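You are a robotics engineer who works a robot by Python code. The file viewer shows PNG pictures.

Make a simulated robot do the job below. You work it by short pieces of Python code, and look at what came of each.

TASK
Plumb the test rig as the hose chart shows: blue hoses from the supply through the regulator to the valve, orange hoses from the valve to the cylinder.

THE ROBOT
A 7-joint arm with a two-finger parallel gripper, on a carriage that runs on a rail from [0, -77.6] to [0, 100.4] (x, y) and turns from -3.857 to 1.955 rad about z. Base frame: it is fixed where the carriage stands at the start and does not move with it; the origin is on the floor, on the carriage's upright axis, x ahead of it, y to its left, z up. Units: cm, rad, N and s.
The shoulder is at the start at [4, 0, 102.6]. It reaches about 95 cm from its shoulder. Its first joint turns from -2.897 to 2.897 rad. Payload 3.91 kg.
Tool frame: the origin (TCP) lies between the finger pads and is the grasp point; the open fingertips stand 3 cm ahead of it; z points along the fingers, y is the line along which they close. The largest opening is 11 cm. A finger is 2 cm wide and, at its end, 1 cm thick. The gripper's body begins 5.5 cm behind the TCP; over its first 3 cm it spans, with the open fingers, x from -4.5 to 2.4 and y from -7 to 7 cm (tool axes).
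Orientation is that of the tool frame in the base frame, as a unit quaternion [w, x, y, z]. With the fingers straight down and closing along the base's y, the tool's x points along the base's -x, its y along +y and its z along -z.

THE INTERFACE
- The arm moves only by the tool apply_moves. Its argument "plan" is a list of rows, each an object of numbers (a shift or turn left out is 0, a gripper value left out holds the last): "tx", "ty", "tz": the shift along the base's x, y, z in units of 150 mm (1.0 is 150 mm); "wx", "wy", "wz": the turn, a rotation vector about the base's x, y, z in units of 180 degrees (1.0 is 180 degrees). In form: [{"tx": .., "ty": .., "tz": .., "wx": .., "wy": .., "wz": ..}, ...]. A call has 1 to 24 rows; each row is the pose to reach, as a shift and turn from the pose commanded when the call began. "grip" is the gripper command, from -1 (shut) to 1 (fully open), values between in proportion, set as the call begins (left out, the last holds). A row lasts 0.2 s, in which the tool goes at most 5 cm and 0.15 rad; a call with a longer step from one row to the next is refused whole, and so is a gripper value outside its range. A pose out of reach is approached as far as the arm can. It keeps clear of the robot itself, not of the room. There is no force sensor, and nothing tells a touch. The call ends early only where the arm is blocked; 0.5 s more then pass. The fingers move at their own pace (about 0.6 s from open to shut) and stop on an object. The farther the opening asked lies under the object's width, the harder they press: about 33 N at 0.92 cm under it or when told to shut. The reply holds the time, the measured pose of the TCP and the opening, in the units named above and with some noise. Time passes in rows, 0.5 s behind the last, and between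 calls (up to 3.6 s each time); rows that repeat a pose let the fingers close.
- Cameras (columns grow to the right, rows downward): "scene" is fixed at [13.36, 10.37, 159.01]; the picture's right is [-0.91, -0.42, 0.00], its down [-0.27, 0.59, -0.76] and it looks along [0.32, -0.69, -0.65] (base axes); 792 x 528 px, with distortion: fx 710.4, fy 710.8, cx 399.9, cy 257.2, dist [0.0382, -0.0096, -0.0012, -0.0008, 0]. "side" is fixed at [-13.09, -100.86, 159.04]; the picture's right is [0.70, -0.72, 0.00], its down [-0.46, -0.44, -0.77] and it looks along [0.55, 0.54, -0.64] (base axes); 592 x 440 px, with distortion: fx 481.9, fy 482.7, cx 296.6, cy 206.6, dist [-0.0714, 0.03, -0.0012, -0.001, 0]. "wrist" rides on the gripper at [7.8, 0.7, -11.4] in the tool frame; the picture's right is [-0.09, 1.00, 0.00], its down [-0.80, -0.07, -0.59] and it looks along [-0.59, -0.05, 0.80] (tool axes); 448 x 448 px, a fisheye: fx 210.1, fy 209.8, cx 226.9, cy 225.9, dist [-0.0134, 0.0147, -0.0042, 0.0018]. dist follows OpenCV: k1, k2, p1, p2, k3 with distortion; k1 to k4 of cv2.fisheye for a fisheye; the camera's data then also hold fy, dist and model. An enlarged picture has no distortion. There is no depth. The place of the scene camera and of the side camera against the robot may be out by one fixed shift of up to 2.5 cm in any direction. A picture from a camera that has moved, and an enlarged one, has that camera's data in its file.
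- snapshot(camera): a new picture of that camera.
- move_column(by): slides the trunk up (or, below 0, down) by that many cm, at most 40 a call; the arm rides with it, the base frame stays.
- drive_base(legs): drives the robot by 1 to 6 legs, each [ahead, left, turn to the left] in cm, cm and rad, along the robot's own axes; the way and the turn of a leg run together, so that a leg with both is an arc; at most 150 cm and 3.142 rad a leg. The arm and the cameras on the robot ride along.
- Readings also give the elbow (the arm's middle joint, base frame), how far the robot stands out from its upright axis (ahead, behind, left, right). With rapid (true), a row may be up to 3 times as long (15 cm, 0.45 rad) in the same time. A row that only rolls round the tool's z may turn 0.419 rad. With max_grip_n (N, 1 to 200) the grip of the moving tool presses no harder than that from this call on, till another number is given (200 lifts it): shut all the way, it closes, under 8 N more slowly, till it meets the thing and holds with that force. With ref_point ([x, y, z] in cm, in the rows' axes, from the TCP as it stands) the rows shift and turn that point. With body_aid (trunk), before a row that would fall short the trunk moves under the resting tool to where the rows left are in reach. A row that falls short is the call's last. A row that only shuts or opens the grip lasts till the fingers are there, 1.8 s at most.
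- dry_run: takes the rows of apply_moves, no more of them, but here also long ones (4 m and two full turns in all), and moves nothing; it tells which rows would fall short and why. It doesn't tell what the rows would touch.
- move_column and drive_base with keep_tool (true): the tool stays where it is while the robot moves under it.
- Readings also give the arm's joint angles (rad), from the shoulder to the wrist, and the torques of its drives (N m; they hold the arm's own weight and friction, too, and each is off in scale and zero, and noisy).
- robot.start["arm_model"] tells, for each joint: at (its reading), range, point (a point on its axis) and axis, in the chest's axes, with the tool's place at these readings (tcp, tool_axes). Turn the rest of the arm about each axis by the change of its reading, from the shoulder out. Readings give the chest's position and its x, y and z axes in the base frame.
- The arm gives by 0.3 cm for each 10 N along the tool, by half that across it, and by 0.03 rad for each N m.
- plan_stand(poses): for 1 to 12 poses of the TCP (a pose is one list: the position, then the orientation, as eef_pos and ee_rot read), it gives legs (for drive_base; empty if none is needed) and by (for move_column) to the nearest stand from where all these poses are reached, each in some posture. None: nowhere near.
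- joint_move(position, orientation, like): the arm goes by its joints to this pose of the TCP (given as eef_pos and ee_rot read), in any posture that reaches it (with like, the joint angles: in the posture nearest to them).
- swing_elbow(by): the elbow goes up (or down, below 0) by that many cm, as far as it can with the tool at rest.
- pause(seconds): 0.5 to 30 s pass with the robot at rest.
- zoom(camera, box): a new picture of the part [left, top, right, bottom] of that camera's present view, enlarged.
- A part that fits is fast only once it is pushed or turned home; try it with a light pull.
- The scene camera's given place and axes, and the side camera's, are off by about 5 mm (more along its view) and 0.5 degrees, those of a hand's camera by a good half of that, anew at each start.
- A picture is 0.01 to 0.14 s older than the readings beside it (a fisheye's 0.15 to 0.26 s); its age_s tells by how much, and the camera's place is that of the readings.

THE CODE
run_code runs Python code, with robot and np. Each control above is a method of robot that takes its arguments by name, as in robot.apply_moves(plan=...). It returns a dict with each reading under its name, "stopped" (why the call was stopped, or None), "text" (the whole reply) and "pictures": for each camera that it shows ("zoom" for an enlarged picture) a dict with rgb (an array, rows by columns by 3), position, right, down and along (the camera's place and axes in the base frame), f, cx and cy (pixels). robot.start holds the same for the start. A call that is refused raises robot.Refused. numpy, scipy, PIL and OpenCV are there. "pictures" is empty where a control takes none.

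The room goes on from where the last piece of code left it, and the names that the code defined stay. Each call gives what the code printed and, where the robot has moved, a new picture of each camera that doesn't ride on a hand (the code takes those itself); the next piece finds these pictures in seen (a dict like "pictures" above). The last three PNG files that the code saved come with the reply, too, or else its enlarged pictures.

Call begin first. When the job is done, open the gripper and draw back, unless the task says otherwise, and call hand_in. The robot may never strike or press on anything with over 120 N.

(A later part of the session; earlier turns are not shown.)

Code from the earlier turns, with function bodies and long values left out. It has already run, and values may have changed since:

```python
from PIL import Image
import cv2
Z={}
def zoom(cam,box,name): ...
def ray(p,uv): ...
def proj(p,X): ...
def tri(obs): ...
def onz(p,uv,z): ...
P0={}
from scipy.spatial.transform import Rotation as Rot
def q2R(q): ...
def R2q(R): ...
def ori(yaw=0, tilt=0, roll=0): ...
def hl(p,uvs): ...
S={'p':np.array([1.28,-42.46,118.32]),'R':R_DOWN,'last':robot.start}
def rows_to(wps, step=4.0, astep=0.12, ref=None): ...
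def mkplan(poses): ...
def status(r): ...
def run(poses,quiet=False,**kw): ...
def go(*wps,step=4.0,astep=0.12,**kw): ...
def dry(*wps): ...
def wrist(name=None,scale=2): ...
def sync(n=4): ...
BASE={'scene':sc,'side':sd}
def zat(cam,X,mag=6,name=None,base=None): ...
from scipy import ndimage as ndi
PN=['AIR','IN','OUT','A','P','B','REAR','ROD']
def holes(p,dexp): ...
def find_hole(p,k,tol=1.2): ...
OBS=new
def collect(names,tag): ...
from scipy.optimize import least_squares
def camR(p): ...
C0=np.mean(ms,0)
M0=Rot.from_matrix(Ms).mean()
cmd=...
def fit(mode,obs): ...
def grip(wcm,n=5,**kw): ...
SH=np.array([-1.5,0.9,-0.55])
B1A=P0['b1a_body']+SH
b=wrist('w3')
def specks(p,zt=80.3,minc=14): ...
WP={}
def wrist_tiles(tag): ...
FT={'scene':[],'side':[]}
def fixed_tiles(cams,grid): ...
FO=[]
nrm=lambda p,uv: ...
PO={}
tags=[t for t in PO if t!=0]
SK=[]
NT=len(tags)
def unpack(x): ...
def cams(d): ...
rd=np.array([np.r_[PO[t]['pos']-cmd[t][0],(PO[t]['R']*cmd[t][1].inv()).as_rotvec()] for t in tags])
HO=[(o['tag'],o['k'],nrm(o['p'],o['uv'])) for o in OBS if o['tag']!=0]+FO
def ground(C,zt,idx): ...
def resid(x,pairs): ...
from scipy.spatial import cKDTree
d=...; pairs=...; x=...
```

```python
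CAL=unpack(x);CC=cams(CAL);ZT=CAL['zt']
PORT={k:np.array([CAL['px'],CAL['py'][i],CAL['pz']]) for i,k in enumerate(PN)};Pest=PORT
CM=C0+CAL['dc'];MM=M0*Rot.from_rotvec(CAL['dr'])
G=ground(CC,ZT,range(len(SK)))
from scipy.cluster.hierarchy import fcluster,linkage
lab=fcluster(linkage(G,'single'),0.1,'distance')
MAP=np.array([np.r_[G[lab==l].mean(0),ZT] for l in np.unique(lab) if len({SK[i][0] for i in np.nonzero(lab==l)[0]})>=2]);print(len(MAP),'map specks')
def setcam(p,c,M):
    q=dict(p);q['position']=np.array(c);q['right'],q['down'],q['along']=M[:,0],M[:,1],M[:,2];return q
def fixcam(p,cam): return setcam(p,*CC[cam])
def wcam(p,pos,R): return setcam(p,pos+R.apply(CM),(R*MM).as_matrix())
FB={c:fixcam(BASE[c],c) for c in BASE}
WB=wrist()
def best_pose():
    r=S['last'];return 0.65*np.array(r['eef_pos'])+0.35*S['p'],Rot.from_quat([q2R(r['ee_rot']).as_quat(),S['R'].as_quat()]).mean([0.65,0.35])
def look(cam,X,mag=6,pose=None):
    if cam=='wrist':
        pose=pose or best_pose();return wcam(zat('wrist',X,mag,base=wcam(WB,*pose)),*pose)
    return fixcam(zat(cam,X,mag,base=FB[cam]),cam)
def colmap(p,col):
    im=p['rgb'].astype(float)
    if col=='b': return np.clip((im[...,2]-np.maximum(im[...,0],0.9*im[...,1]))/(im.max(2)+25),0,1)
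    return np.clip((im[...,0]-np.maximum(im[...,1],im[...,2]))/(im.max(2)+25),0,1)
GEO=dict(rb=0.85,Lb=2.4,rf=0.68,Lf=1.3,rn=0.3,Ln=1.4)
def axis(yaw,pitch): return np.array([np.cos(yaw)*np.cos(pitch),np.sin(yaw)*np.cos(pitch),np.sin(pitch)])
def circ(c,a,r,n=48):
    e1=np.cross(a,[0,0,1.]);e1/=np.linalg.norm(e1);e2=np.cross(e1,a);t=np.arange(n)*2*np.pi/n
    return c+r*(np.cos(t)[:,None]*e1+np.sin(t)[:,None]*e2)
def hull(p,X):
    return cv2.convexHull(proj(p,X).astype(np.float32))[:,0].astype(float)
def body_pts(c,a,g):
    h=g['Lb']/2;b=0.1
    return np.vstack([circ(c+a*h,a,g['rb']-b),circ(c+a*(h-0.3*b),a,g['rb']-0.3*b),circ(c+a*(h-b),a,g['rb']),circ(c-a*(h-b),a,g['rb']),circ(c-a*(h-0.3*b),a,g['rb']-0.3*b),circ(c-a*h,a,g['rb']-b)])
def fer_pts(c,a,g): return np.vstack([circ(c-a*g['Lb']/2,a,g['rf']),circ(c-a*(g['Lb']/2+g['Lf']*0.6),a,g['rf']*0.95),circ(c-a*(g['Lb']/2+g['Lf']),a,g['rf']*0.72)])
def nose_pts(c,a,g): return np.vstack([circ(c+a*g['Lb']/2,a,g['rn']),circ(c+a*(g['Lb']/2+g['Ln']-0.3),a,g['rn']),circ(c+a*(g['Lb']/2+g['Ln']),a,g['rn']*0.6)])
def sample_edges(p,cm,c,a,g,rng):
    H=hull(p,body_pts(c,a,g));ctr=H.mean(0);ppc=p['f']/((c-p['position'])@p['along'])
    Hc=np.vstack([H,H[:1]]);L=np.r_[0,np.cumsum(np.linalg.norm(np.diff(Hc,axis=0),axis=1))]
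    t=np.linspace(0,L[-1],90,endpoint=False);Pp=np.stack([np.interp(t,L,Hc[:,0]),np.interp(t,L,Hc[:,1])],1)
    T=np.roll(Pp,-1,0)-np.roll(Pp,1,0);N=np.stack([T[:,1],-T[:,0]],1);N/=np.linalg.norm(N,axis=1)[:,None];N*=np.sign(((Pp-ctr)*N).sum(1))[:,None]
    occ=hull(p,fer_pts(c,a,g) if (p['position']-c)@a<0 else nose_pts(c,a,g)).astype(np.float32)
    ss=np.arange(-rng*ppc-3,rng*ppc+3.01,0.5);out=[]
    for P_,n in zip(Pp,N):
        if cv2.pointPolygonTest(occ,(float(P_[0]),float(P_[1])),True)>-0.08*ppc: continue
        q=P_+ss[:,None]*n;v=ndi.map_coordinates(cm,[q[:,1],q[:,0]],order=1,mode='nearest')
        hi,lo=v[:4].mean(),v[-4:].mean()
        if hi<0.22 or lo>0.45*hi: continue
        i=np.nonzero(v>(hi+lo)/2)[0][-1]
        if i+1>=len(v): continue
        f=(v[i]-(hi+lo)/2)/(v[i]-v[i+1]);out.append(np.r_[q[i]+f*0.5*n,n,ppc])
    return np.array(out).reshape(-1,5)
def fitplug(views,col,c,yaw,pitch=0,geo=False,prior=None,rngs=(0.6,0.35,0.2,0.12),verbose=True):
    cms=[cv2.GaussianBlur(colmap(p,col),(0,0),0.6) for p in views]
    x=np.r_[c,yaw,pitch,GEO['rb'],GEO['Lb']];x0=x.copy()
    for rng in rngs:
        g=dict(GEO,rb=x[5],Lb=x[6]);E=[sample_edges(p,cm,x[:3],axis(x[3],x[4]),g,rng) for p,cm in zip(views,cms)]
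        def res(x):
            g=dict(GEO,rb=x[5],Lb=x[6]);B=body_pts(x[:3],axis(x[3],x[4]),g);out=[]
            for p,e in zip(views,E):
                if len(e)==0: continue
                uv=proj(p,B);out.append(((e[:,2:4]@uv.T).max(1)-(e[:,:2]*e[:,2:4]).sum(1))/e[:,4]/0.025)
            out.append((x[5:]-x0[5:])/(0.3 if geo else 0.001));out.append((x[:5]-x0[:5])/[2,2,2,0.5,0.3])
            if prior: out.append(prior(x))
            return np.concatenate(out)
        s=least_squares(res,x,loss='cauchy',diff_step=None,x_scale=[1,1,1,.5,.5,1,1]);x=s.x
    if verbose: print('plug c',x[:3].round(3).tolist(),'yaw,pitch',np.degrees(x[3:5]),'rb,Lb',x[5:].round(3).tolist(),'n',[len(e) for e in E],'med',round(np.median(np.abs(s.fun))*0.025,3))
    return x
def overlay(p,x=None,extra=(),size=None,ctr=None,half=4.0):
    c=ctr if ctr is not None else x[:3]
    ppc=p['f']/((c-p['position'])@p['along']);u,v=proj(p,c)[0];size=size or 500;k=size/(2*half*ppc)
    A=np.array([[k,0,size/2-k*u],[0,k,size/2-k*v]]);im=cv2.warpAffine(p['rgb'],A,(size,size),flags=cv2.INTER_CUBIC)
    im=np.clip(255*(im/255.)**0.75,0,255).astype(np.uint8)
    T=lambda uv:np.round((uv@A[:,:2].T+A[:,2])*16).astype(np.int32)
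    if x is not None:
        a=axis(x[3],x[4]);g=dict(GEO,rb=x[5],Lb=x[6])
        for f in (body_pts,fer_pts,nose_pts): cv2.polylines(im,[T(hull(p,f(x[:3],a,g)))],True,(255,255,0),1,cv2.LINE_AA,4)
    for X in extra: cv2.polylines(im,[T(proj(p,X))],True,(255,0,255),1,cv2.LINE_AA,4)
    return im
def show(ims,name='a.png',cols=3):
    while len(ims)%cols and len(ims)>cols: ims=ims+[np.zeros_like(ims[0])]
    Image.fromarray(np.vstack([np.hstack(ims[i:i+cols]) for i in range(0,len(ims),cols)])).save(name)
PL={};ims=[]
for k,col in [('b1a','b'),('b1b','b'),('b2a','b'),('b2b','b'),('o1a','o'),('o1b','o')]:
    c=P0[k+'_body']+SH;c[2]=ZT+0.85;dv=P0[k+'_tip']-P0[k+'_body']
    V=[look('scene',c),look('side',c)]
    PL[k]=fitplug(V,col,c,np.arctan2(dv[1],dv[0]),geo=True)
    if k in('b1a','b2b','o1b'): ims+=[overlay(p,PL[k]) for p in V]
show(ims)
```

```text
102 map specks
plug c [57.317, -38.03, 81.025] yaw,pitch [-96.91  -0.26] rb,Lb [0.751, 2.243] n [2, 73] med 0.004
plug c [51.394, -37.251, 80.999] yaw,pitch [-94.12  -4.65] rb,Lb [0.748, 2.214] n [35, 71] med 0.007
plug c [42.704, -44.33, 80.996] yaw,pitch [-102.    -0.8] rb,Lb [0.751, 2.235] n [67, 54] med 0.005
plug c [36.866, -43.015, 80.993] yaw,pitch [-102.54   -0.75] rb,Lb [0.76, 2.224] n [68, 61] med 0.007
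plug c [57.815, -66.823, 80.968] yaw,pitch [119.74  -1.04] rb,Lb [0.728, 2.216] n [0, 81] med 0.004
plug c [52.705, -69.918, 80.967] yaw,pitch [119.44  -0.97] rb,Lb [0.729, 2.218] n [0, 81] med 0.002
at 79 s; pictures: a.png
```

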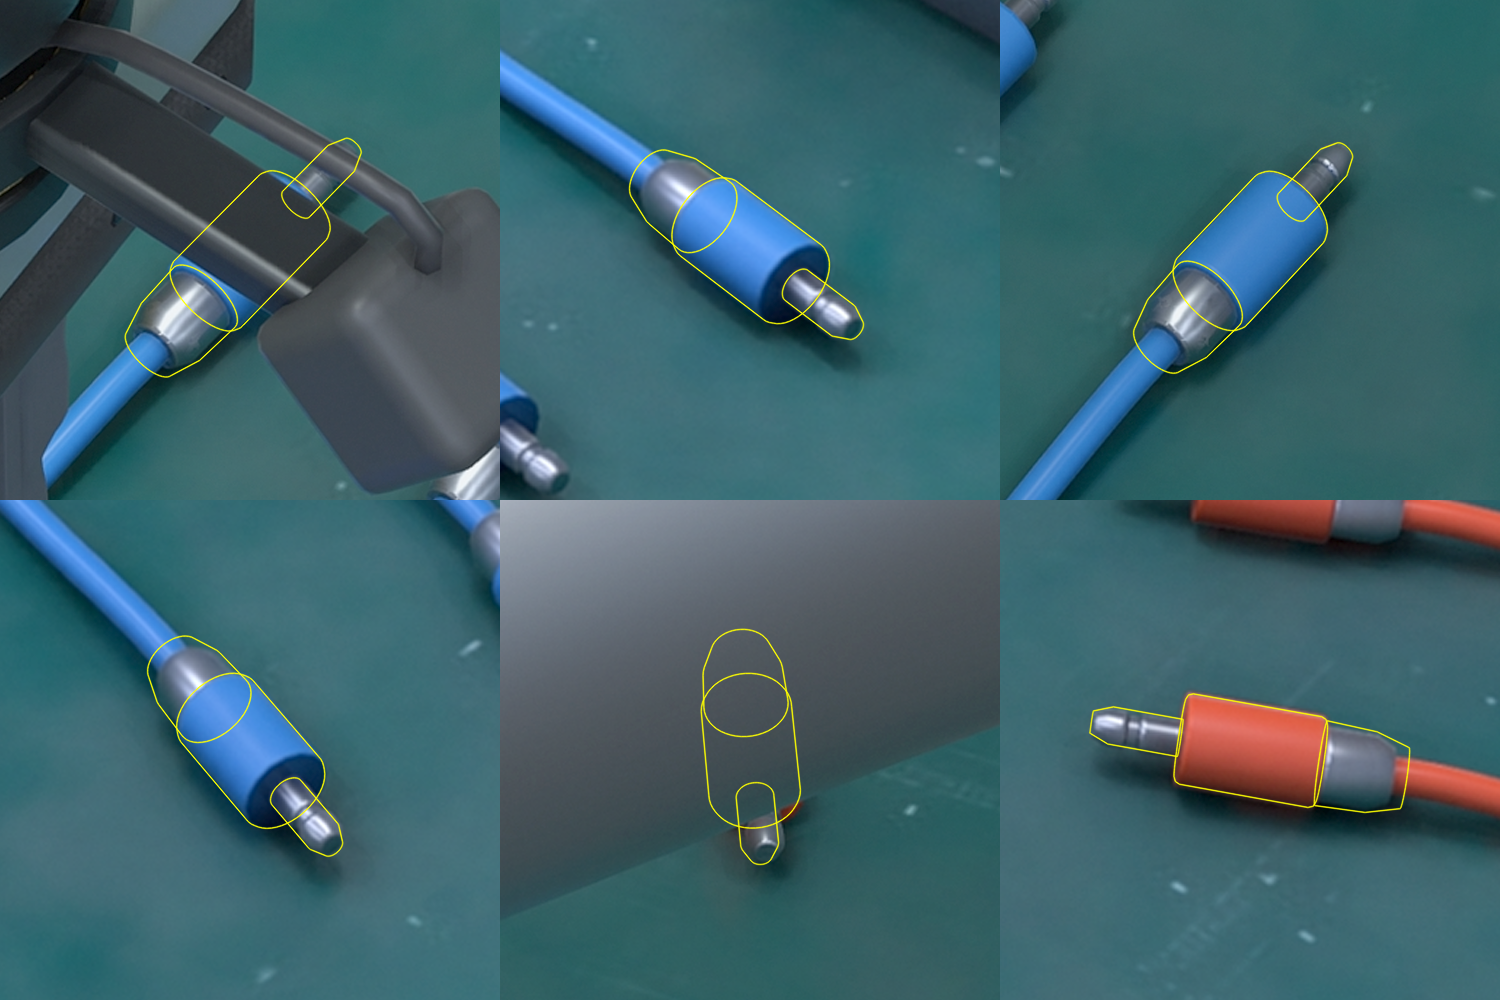

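```python
GEO=dict(rb=0.75,Lb=2.22,rf=0.62,Lf=1.1,rn=0.28,Ln=1.4)
def localize(pose,verbose=True):
    # refine the tool pose from specks and port holes seen by the wrist camera
    pos,R=pose;obs=[]
    for l,t in [(60,70),(170,40),(280,70),(110,120),(230,120)]:
        p=wcam(robot.zoom(camera='wrist',box=[l,t,l+110,t+110])['pictures']['zoom'],pos,R)
        for s in specks(p,ZT,8):
            X=onz(p,s[:2],ZT);dd=np.linalg.norm(MAP-X,axis=1);i=dd.argmin()
            if dd[i]<0.45: obs.append((MAP[i],nrm(p,s),0.02))
    b=wcam(WB,pos,R)
    for k in PN:
        u,v=proj(b,PORT[k])[0]
        if 60<u<390 and 40<v<232 and np.linalg.norm(PORT[k]-pos)<22:
            p=look('wrist',PORT[k],pose=pose);f=find_hole(p,k,0.45)
            if f: obs.append((PORT[k],nrm(p,f[0]),0.012))
    def res(e):
        R2=Rot.from_rotvec(e[3:])*R;c=pos+e[:3]+R2.apply(CM);M=(R2*MM).as_matrix();out=[]
        for X,n,sg in obs:
            v=M.T@(X-c);s=v[2]**2/np.linalg.norm(v)/sg;out+=[(v[0]/v[2]-n[0])*s,(v[1]/v[2]-n[1])*s]
        return np.r_[out,e[:3]/0.08,e[3:]/0.002]
    s=least_squares(res,np.zeros(6),loss='soft_l1',x_scale=[1,1,1,.05,.05,.05]);s=least_squares(res,s.x,loss='cauchy',x_scale=[1,1,1,.05,.05,.05]);e=s.x
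    out=(pos+e[:3],Rot.from_rotvec(e[3:])*R)
    if verbose: print('localize n',len(obs),'inl',(np.abs(s.fun[:-6]).reshape(-1,2).max(1)<2.5).sum(),'true-cmd',out[0]-S['p'],np.degrees((out[1]*S['R'].inv()).as_rotvec()))
    return out
pose=localize(best_pose())
def fing(pose,w):
    out=[]
    for s in(-1,1):
        for y in (w/2,w/2+1): out.append(pose[0]+pose[1].apply([[-1,s*y,0],[-1,s*y,3],[1,s*y,3],[1,s*y,0]]))
    return out
def hous(pose): return [pose[0]+pose[1].apply([[2.4,-7,-5.5],[2.4,7,-5.5],[-4.5,7,-5.5],[-4.5,-7,-5.5]])]
tip=pose[0]+pose[1].apply([0,0,2]);ims=[]
for cam in('scene','side','wrist'): ims.append(overlay(look(cam,tip,6,pose),extra=fing(pose,3.56),ctr=tip))
mid=pose[0]+pose[1].apply([0,0,-4])
for cam in('scene','side','wrist'): ims.append(overlay(look(cam,mid,3 if cam!='wrist' else 1.5,pose),extra=hous(pose),ctr=mid,half=10))
show(ims)
s1c,d1c=fixcam(Z['s1'],'scene'),fixcam(Z['d1'],'side')
print('reg top front +y corner',tri([(s1c,(357,174)),(d1c,(333,114))]))
print('reg top front -y corner',tri([(s1c,(453,68)),(d1c,(408,150))]))
print('knob',tri([(s1c,(358,55)),(d1c,(388,83))]))
```

```text
localize n 35 inl 35 true-cmd [ 0.03  0.05 -0.02] [-0.   -0.01  0.14]
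reg top front +y corner (array([ 64.65, -30.71,  89.74]), array([0.01, 0.01]))
reg top front -y corner (array([ 64.77, -39.63,  89.87]), array([0.07, 0.07]))
knob (array([ 66.98, -35.15,  94.02]), array([0.01, 0.01]))
at 79 s; pictures: a.png
```

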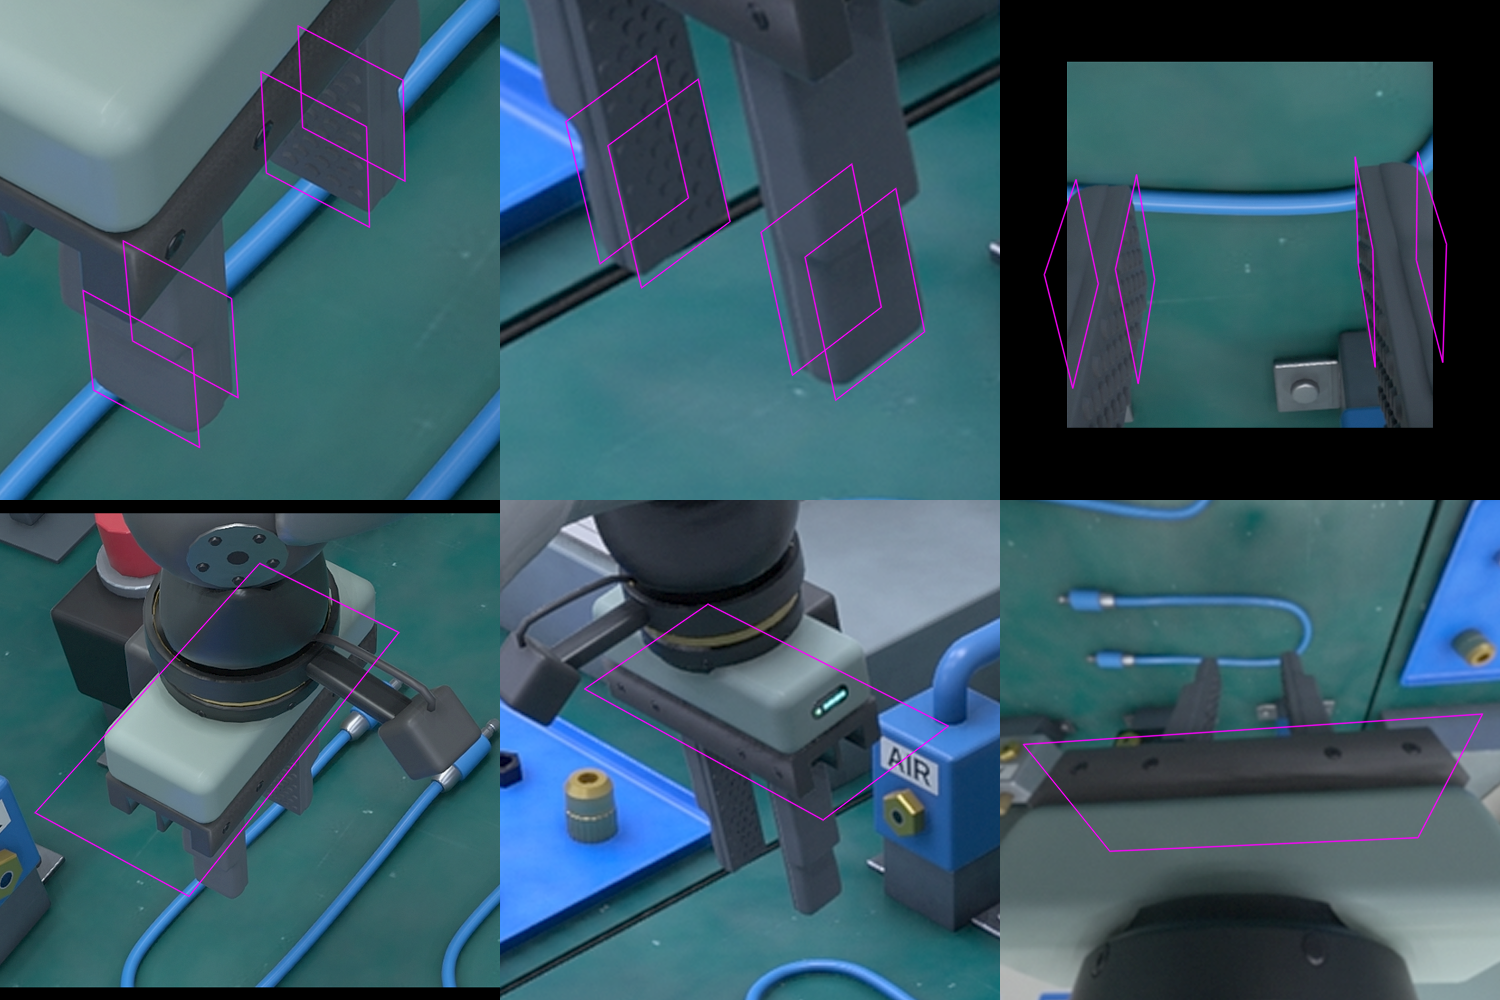

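```python
print('chart',tri([(FB['scene'],(125,292)),(FB['side'],(356,116))]),tri([(FB['scene'],(294,143)),(FB['side'],(513,201))]))
print('pipe bend',tri([(s1c,(157,268)),(d1c,(271,33))]))
TILT=10;BACK=0.3
def grasp_pose(x,tilt=None,clear=0.1,back=None):
    tilt=TILT if tilt is None else tilt;back=BACK if back is None else back
    R=ori(np.degrees(x[3]),tilt);t=np.radians(tilt)
    h=x[2]-(ZT+clear+np.sin(t))      # axis above finger-tip centre
    g=x[:3]-back*axis(x[3],0)
    return g-R.apply([0,0,3-h/np.cos(t)]),R
def settle(): S['last']=robot.pause(seconds=0.5)
def measure(x,col,cams=('scene','side','wrist'),pose=None,flat=False,img=True,**kw):
    V=[look(c,x[:3],6,pose) for c in cams]
    pr=(lambda y:np.array([(y[2]-ZT-0.76)/0.03,y[4]/0.03])) if flat else kw.pop('prior',None)
    y=fitplug(V,col,x[:3],x[3],x[4],prior=pr,**kw)
    if img: show([overlay(p,y) for p in V])
    return y
x=PL['b1a'];gp,gR=grasp_pose(x);print(gp)
go(([52,-30,95],ori(-50,10)),(gp+[-2,0,9],gR))
go((gp+[0,0,3.5],gR),step=2);settle()
pose=localize(best_pose())
x=measure(x,'b',pose=pose,flat=True);PL['b1a']=x
```

```text
chart (array([ 72.91, -34.85,  97.18]), array([1.14, 1.14])) (array([ 73.88, -77.96,  94.21]), array([0.28, 0.28]))
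pipe bend (array([ 67.55, -19.76,  92.74]), array([0.04, 0.04]))
[ 57.4  -37.31  83.44]
t 82.8 pos [ 55.37 -37.42  92.38] err [-0.03 -0.11 -0.06] rot err [-0.2 -0.1  0.1] w 3.56 q [-0.41  0.43 -0.14  1.5  -0.11  1.29  2.  ] stopped None
t 83.9 pos [ 57.41 -37.25  86.79] err [ 0.01  0.06 -0.15] rot err [-0.3 -0.   0.1] w 3.56 q [-0.37  0.53 -0.11  1.5  -0.12  1.19  2.02] stopped None
localize n 21 inl 21 true-cmd [ 0.05 -0.06  0.01] [-0.15 -0.01  0.03]
plug c [57.364, -38.014, 80.986] yaw,pitch [-96.93   0.16] rb,Lb [0.751, 2.22] n [47, 75, 70] med 0.007
at 84 s; pictures: scene, side, a.png
```

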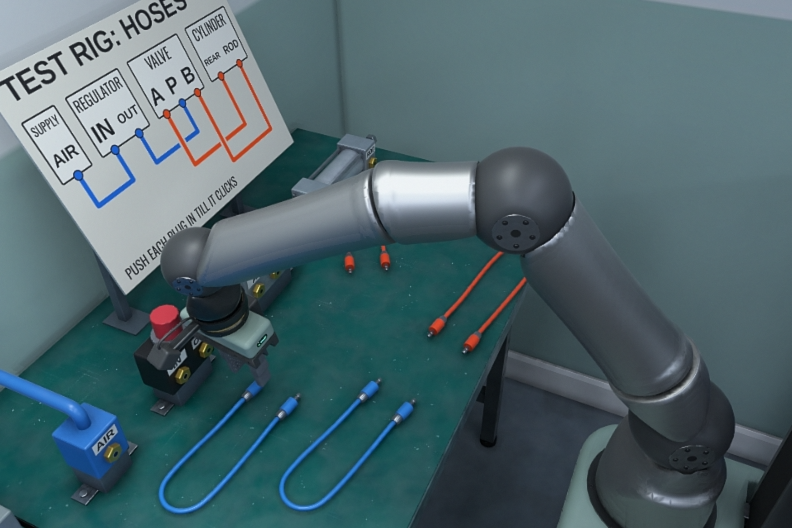

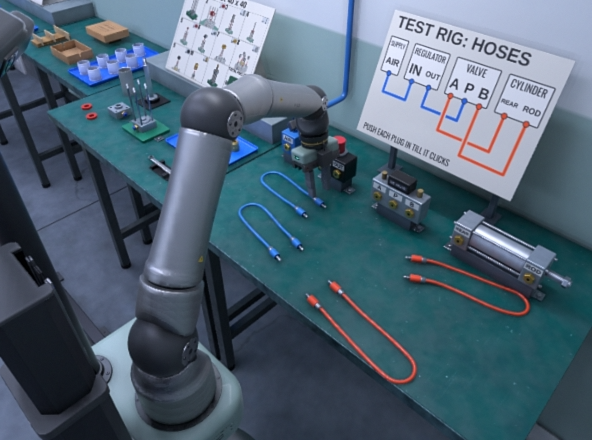

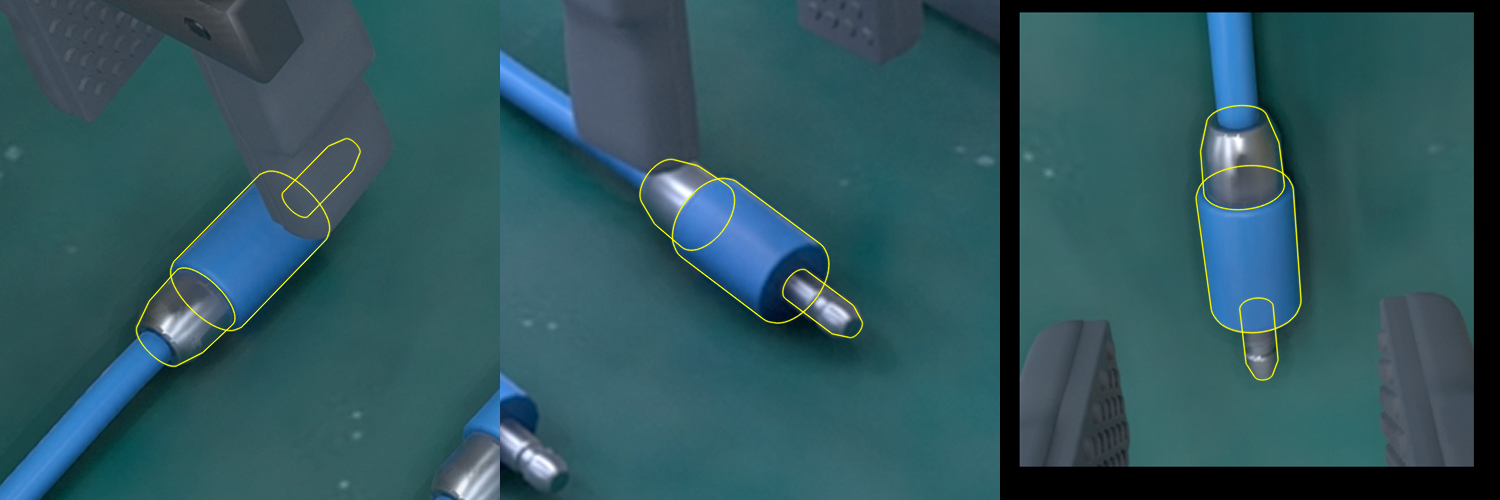

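```python
def totool(x,pose):
    return pose[1].inv().apply(x[:3]-pose[0]),pose[1].inv().apply(axis(x[3],x[4]))
def toworld(h,pose):
    a=pose[1].apply(h[1]);return np.r_[pose[0]+pose[1].apply(h[0]),np.arctan2(a[1],a[0]),np.arcsin(a[2]),GEO['rb'],GEO['Lb']]
def descend_close(x,pose,**kw):
    gp,gR=grasp_pose(x,**kw);off=pose[0]-S['p']
    go((gp-off*0.5+[0,0,0.5],gR),step=1.0,quiet=True);settle();pose=localize(best_pose());off=pose[0]-S['p']
    go((gp-off,gR),step=0.3,quiet=True);settle();pose=localize(best_pose());print('miss',pose[0]-gp)
    grip(0,n=6);S['h']=totool(x,pose);print('expected in hand',S['h'])
def inhand(col,cams=('scene','side','wrist'),loc=True):
    settle();pose=localize(best_pose()) if loc else best_pose()
    y=measure(toworld(S['h'],pose),col,cams,pose,rngs=(0.35,0.2,0.12))
    S['h']=totool(y,pose);print('in hand',S['h'][0].round(3).tolist(),S['h'][1].round(3).tolist());return y,pose
descend_close(x,pose)
go((S['p']+[0,0,2.5],S['R']),step=1)
y,pose=inhand('b')
```

```text
localize n 15 inl 15 true-cmd [-0.1   0.08 -0.06] [-0.14  0.03  0.08]
localize n 14 inl 14 true-cmd [ 0.    0.04 -0.02] [-0.15  0.08  0.04]
miss [ 0.11 -0.04  0.04]
t 88.9 pos [ 57.58 -37.32  83.38] err [ 0.03  0.04 -0.12] rot err [-0.3 -0.   0.1] w 1.36 q [-0.37  0.56 -0.12  1.54 -0.12  1.11  2.03] stopped None
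expected in hand (array([-0.25, -0.11,  2.58]), array([-0.98, -0.  ,  0.17]))
t 89.9 pos [ 57.48 -37.46  85.94] err [-0.07 -0.1  -0.06] rot err [-0.2 -0.1  0.1] w 1.36 q [-0.37  0.54 -0.12  1.52 -0.11  1.16  2.02] stopped None
localize n 22 inl 22 true-cmd [-0.05 -0.06 -0.06] [-0.12  0.01  0.06]
plug c [57.377, -38.122, 83.494] yaw,pitch [-96.75   0.01] rb,Lb [0.75, 2.22] n [5, 24, 38] med 0.007
in hand [-0.268, -0.044, 2.537] [-0.984, 0.002, 0.176]
at 90 s; pictures: scene, side, a.png
```

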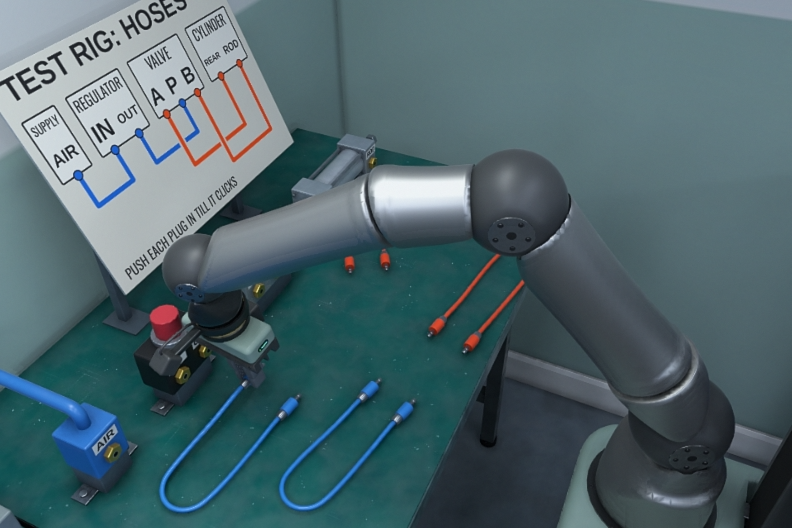

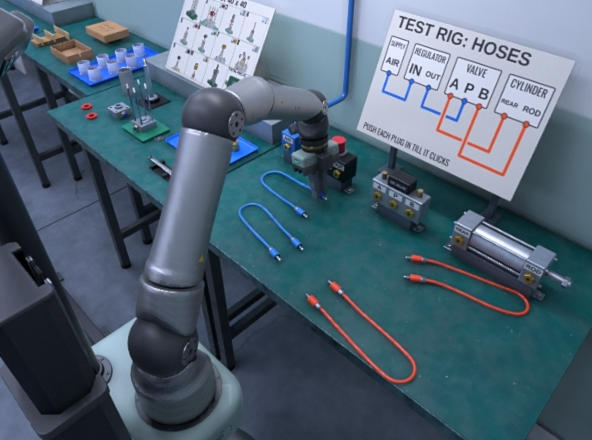

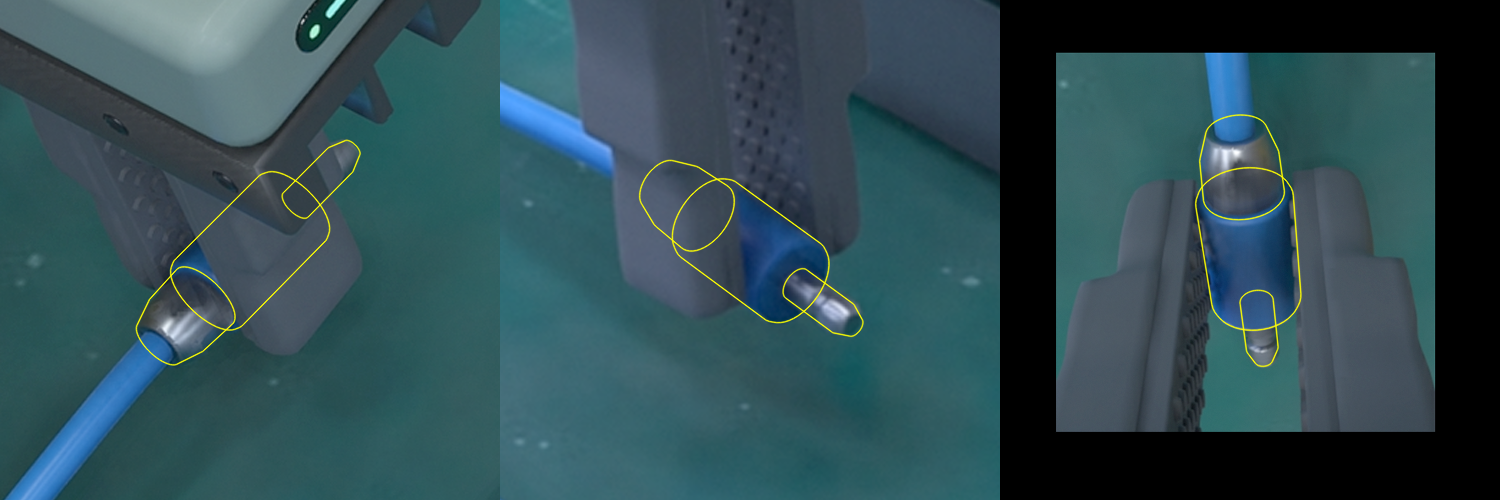

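```python
def tool_for(c,yaw,pitch=0):
    # tool pose that puts the held plug's centre at c with the given heading (deg)
    hc,ha=S['h'];t=np.degrees(np.arctan2(ha[2],-ha[0]));dy=np.degrees(np.arcsin(ha[1]))
    R=ori(yaw-dy,t+pitch);return np.array(c,float)-R.apply(hc),R
go(tool_for([56.5,-37,88.5],-90),tool_for([56.5,-33,89],-60),tool_for([57,-28,89],-35),step=2,astep=0.08)
wrist('w4');
```

```text
t 94.1 pos [ 56.38 -27.43  91.46] err [-0.07  0.13  0.01] rot err [-0.1 -0.3  0.2] w 1.36 q [-0.38  0.46  0.11  1.48 -0.23  1.13  1.19] stopped None
at 94 s; pictures: scene, side, w4.png
```

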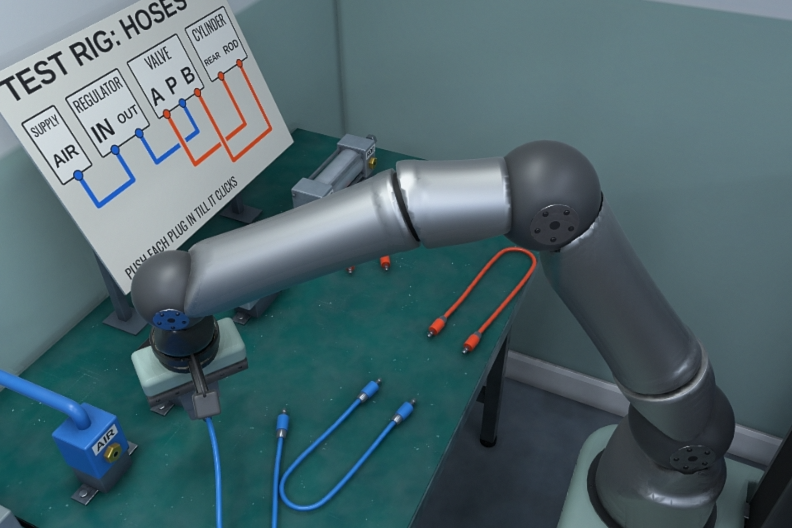

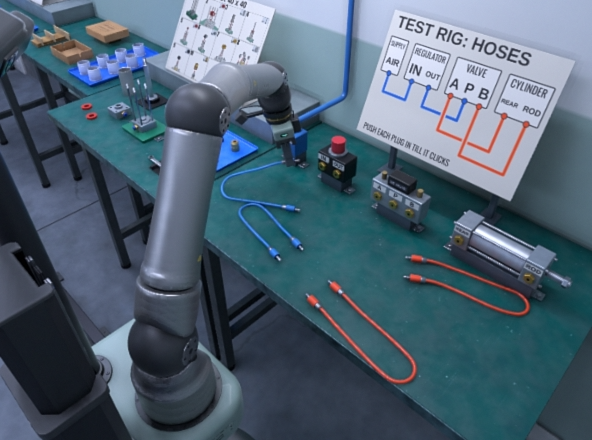

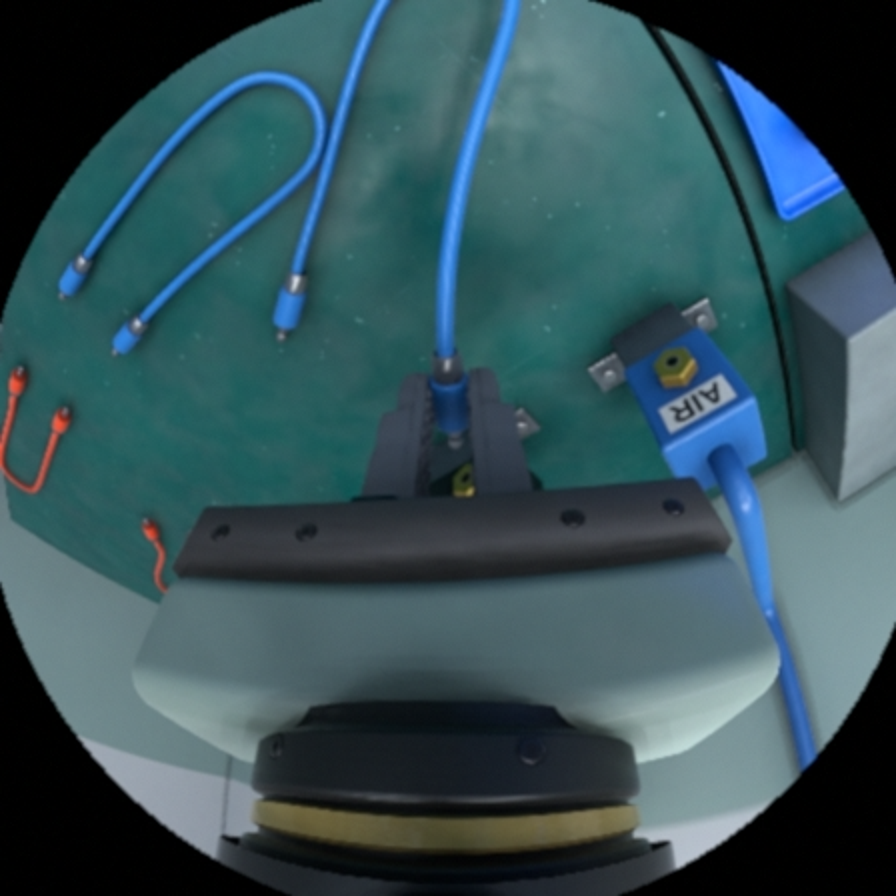

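```python
def front(k,gap): return PORT[k]-np.array([GEO['Lb']/2+GEO['Ln']+gap,0,0])
def ring(k,r=0.34): return circ(PORT[k],np.array([1.,0,0]),r)
def check(k,col,cams=('scene','side','wrist'),upd=True):
    settle();pose=localize(best_pose());x=toworld(S['h'],pose);h0=S['h']
    V=[look(c,x[:3]+[0.8,0,0],6,pose) for c in cams]
    def pr(y):
        hc,ha=totool(y,pose);return np.r_[(hc-h0[0])/[0.15,0.05,0.1],(ha-h0[1])/[1,0.02,0.05]]
    y=fitplug(V,col,x[:3],x[3],x[4],prior=pr,rngs=(0.35,0.2,0.12))
    show([overlay(p,y,extra=[ring(k)],ctr=y[:3]+[0.8,0,0],half=3.5) for p in V])
    h=totool(y,pose)
    if upd: S['h']=h
    tip=y[:3]+axis(y[3],y[4])*(GEO['Lb']/2+GEO['Ln'])
    print('in hand',h[0].round(3).tolist(),h[1].round(3).tolist(),'| tip-port',(tip-PORT[k]).round(3).tolist(),'| torques',S['last']['joint torques'])
    return y,pose,tip-PORT[k]
go(tool_for([59,-22,88.5],-15),tool_for(front('AIR',1.6)+[0,0,1],0),step=2,astep=0.08)
go(tool_for(front('AIR',0.8),0),step=0.7)
y,pose,e=check('AIR','b')
```

```text
t 96.3 pos [ 58.76 -19.65  89.61] err [-0.09 -0.02 -0.05] rot err [ 0.2  0.  -0.1] w 1.36 q [-0.37  0.6   0.25  1.31 -0.27  1.1   0.69] stopped None
t 97.0 pos [ 59.7  -19.48  88.52] err [ 0.05  0.15 -0.14] rot err [ 0.1  0.  -0.2] w 1.36 q [-0.37  0.63  0.25  1.29 -0.27  1.09  0.69] stopped None
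localize n 18 inl 18 true-cmd [-0.05  0.04 -0.04] [ 0.1   0.04 -0.28]
plug c [60.355, -19.623, 86.146] yaw,pitch [-0.49  0.71] rb,Lb [0.75, 2.22] n [9, 2, 15] med 0.004
in hand [-0.308, -0.03, 2.572] [-0.987, -0.001, 0.163] | tip-port [-0.804, 0.03, -0.033] | torques [0.76, -21.88, 2.15, -8.49, -0.02, -0.21, 0.08]
at 98 s; pictures: scene, side, a.png
```

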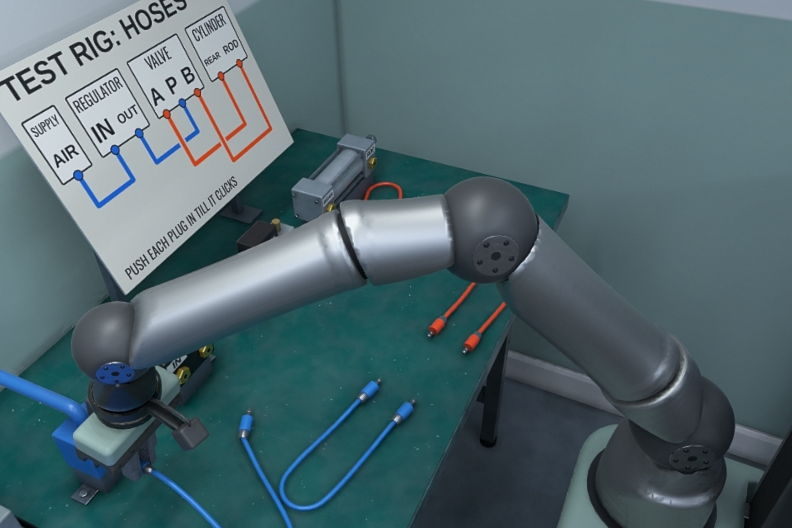

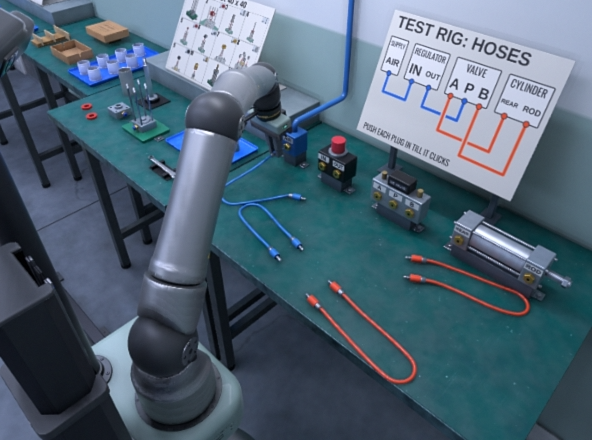

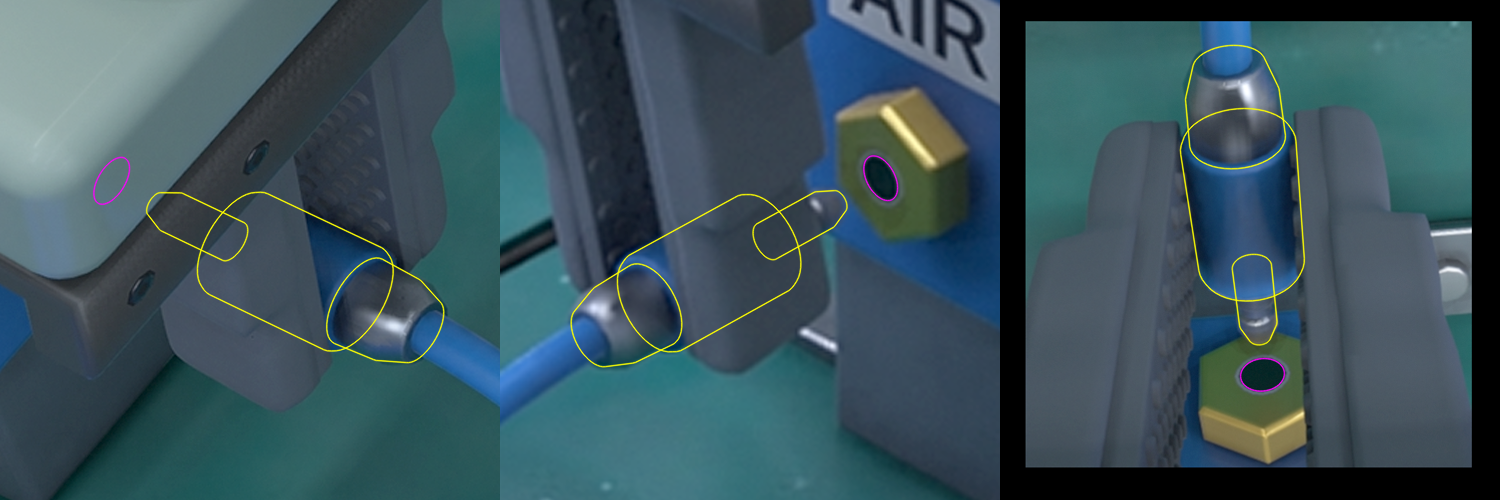

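```python
def shift(d,step=0.25,**kw): return go((S['p']+np.array(d,float),S['R']),step=step,**kw)
shift([0.6,-e[1],-e[2]],quiet=True)
y,pose,e=check('AIR','b')
shift([0.8,0,0],quiet=True)
y,pose,e=check('AIR','b')
```

```text
localize n 17 inl 15 true-cmd [-0.08  0.07 -0.02] [ 0.07  0.05 -0.3 ]
plug c [61.314, -19.667, 86.187] yaw,pitch [-0.69  5.81] rb,Lb [0.75, 2.22] n [6, 0, 20] med 0.019
in hand [-0.694, -0.069, 2.648] [-0.997, -0.005, 0.074] | tip-port [0.142, -0.023, 0.231] | torques [0.79, -22.64, 1.98, -8.45, -0.01, -0.27, 0.07]
localize n 18 inl 16 true-cmd [-0.11  0.05 -0.04] [ 0.08  0.43 -0.28]
plug c [61.674, -19.652, 86.157] yaw,pitch [-1.09 -0.33] rb,Lb [0.75, 2.22] n [4, 3, 22] med 0.005
in hand [-0.308, -0.045, 2.584] [-0.985, -0.012, 0.174] | tip-port [0.515, -0.026, -0.068] | torques [1.92, -24.03, 1.11, -10.33, -0.51, -1.03, 0.07]
at 101 s; pictures: scene, side, a.png
```

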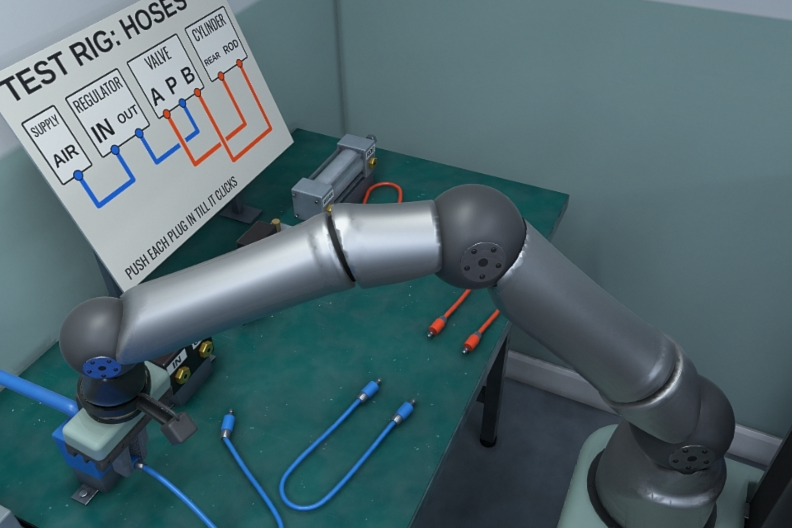

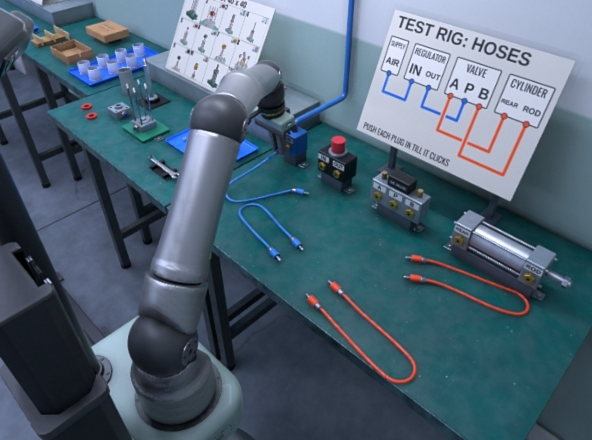

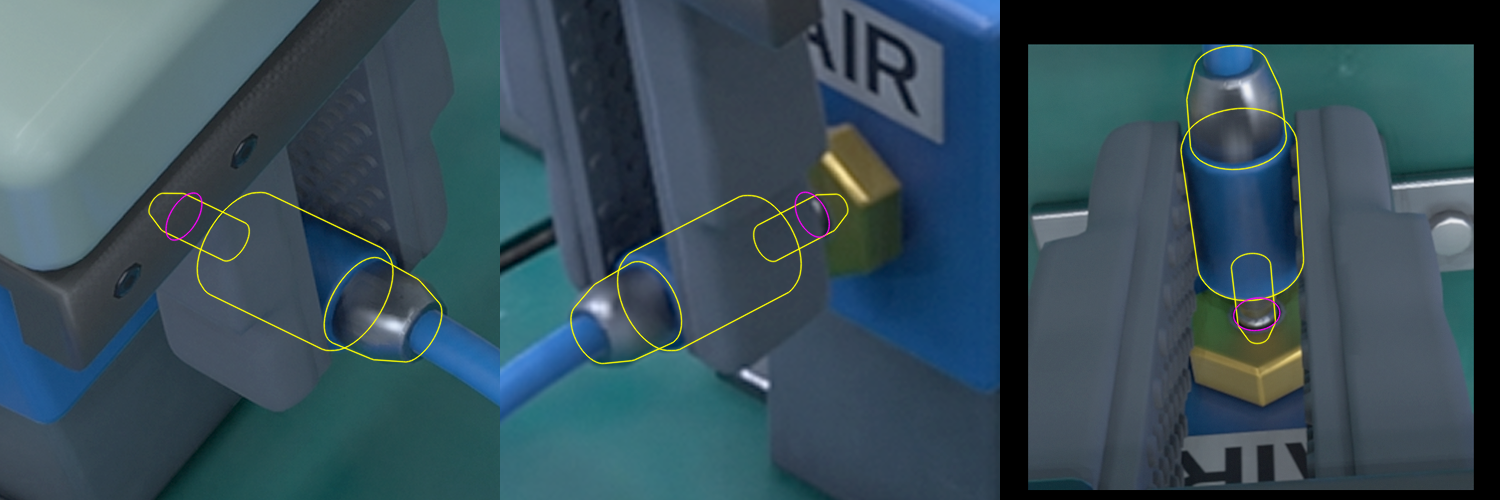

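```python
AM=robot.start['arm_model']
def jac(r,pt):
    q=np.array(r['joint angles'])-AM['at'];A=np.array(r['chest axes']).T;c0=np.array(r['chest position'])
    R=Rot.identity();t=np.zeros(3);J=[]
    for i in range(7):
        p=R.apply(AM['point'][i])+t;a=R.apply(AM['axis'][i]);pw,aw=A@p+c0,A@a
        J.append(np.r_[np.cross(aw,pt-pw)/100,aw])
        D=Rot.from_rotvec(a*q[i]);t=D.apply(t-p)+p;R=D*R
    return np.array(J)
def tq(n=3):
    rs=[robot.pause(seconds=0.5) for i in range(n)];S['last']=rs[-1];return np.mean([r['joint torques'] for r in rs],0)
def force(t,t0):
    J=jac(S['last'],S['p']+S['R'].apply(S['h'][0]))[:,:3];w=1/np.array([.3,.8,.3,.3,.08,.08,.08])
    return np.linalg.lstsq(J*w[:,None],(t-t0)*w,rcond=None)[0]
def depth(k):
    pose=localize(best_pose(),False);y=toworld(S['h'],pose);tip=y[:3]+axis(y[3],y[4])*(GEO['Lb']/2+GEO['Ln']);return tip-PORT[k],pose
def cmd_depth(k):
    y=toworld(S['h'],(S['p'],S['R']));return (y[:3]+axis(y[3],y[4])*(GEO['Lb']/2+GEO['Ln'])-PORT[k])[0]
T0=np.array([0.78,-22.7,2.05,-8.47,-0.015,-0.25,0.075])
S['h']=(np.array([-0.3,-0.04,2.57]),np.array([-0.985,0,0.172]))
print(cmd_depth('AIR').round(2),depth('AIR')[0],force(tq(),T0))
for i in range(4):
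    shift([0.22,0,0],quiet=True);t=tq(2);F=force(t,T0);print(cmd_depth('AIR').round(2),depth('AIR')[0],F,t)
    if F[0]>25: break
y,pose,e=check('AIR','b',upd=False)
```

```text
0.64 [ 0.51  0.01 -0.06] [3.69 0.2  1.69]
0.86 [ 0.6   0.01 -0.05] [5.46 1.08 1.4 ] [  1.6  -23.91   1.33 -10.54  -0.62  -1.42   0.04]
1.08 [ 0.87  0.   -0.05] [5.01 0.8  1.62] [  1.73 -24.12   1.3  -10.47  -0.58  -1.31   0.06]
1.3 [ 0.97  0.   -0.03] [ 8.61  0.79 -0.26] [  2.73 -23.03   0.39 -10.68  -1.02  -1.9    0.05]
1.52 [ 1.06  0.   -0.05] [12.12  2.39 -0.75] [  2.85 -22.87   0.21 -11.61  -1.17  -2.74   0.03]
localize n 18 inl 15 true-cmd [-0.42  0.05 -0.02] [-0.06  0.79 -0.32]
plug c [62.26, -19.656, 86.148] yaw,pitch [-0.86 -0.78] rb,Lb [0.75, 2.22] n [7, 2, 24] med 0.003
in hand [-0.334, -0.044, 2.612] [-0.984, -0.007, 0.175] | tip-port [1.101, -0.02, -0.096] | torques [3.01, -22.99, 0.13, -11.64, -1.18, -2.72, 0.02]
at 109 s; pictures: scene, side, a.png
```

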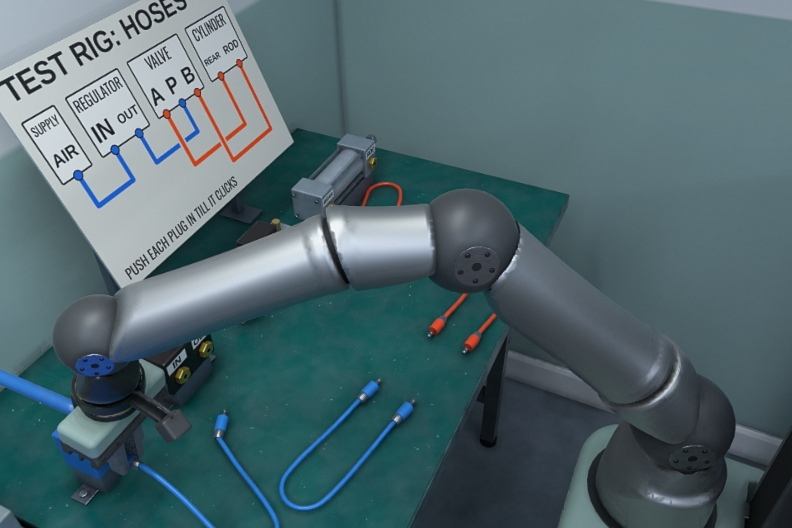

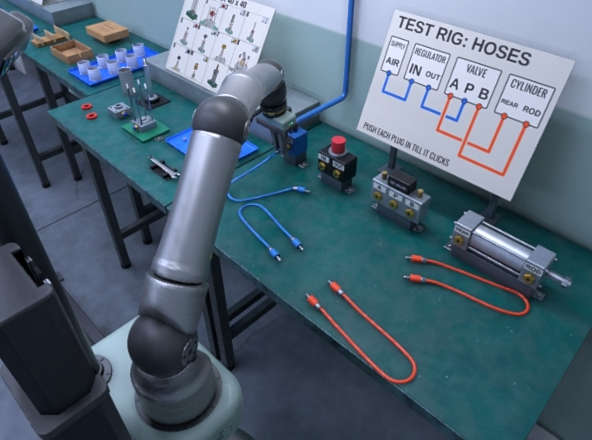

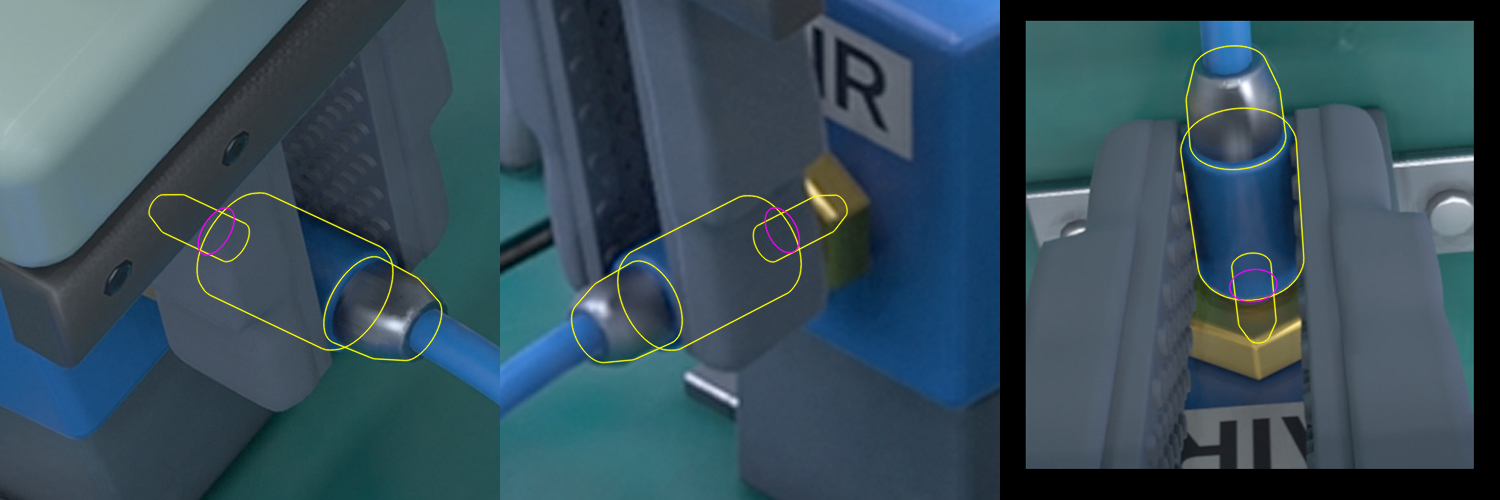

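```python
for i in range(5):
    shift([0.18,0,0],quiet=True);t=tq(2);F=force(t,T0);dd=depth('AIR')[0];print(cmd_depth('AIR').round(2),dd,F,t)
    if F[0]>25 or (dd[0]>1.36 and F[0]>16): break
y,pose,e=check('AIR','b',upd=False)
```

```text
1.7 [ 1.27 -0.   -0.03] [10.66  2.78 -0.81] [  2.13 -23.06   0.73 -11.12  -0.94  -2.54   0.02]
1.88 [ 1.44 -0.01 -0.02] [10.62  2.87 -0.51] [  2.14 -23.23   0.84 -11.24  -0.9   -2.55   0.02]
2.06 [ 1.52 -0.   -0.05] [14.34  3.78 -0.21] [  2.66 -23.48   0.34 -12.45  -1.23  -3.37   0.04]
2.24 [ 1.51 -0.   -0.04] [18.57  3.64 -0.68] [  3.99 -23.57  -0.79 -13.31  -1.77  -4.1    0.03]
localize n 17 inl 14 true-cmd [-0.67  0.05  0.01] [-0.11  1.18 -0.21]
plug c [62.698, -19.657, 86.164] yaw,pitch [-0.55 -2.3 ] rb,Lb [0.75, 2.22] n [5, 3, 24] med 0.003
in hand [-0.317, -0.035, 2.624] [-0.981, -0.004, 0.195] | tip-port [1.537, -0.007, -0.148] | torques [3.94, -23.55, -0.66, -13.35, -1.76, -4.12, 0.04]
at 115 s; pictures: scene, side, a.png
```

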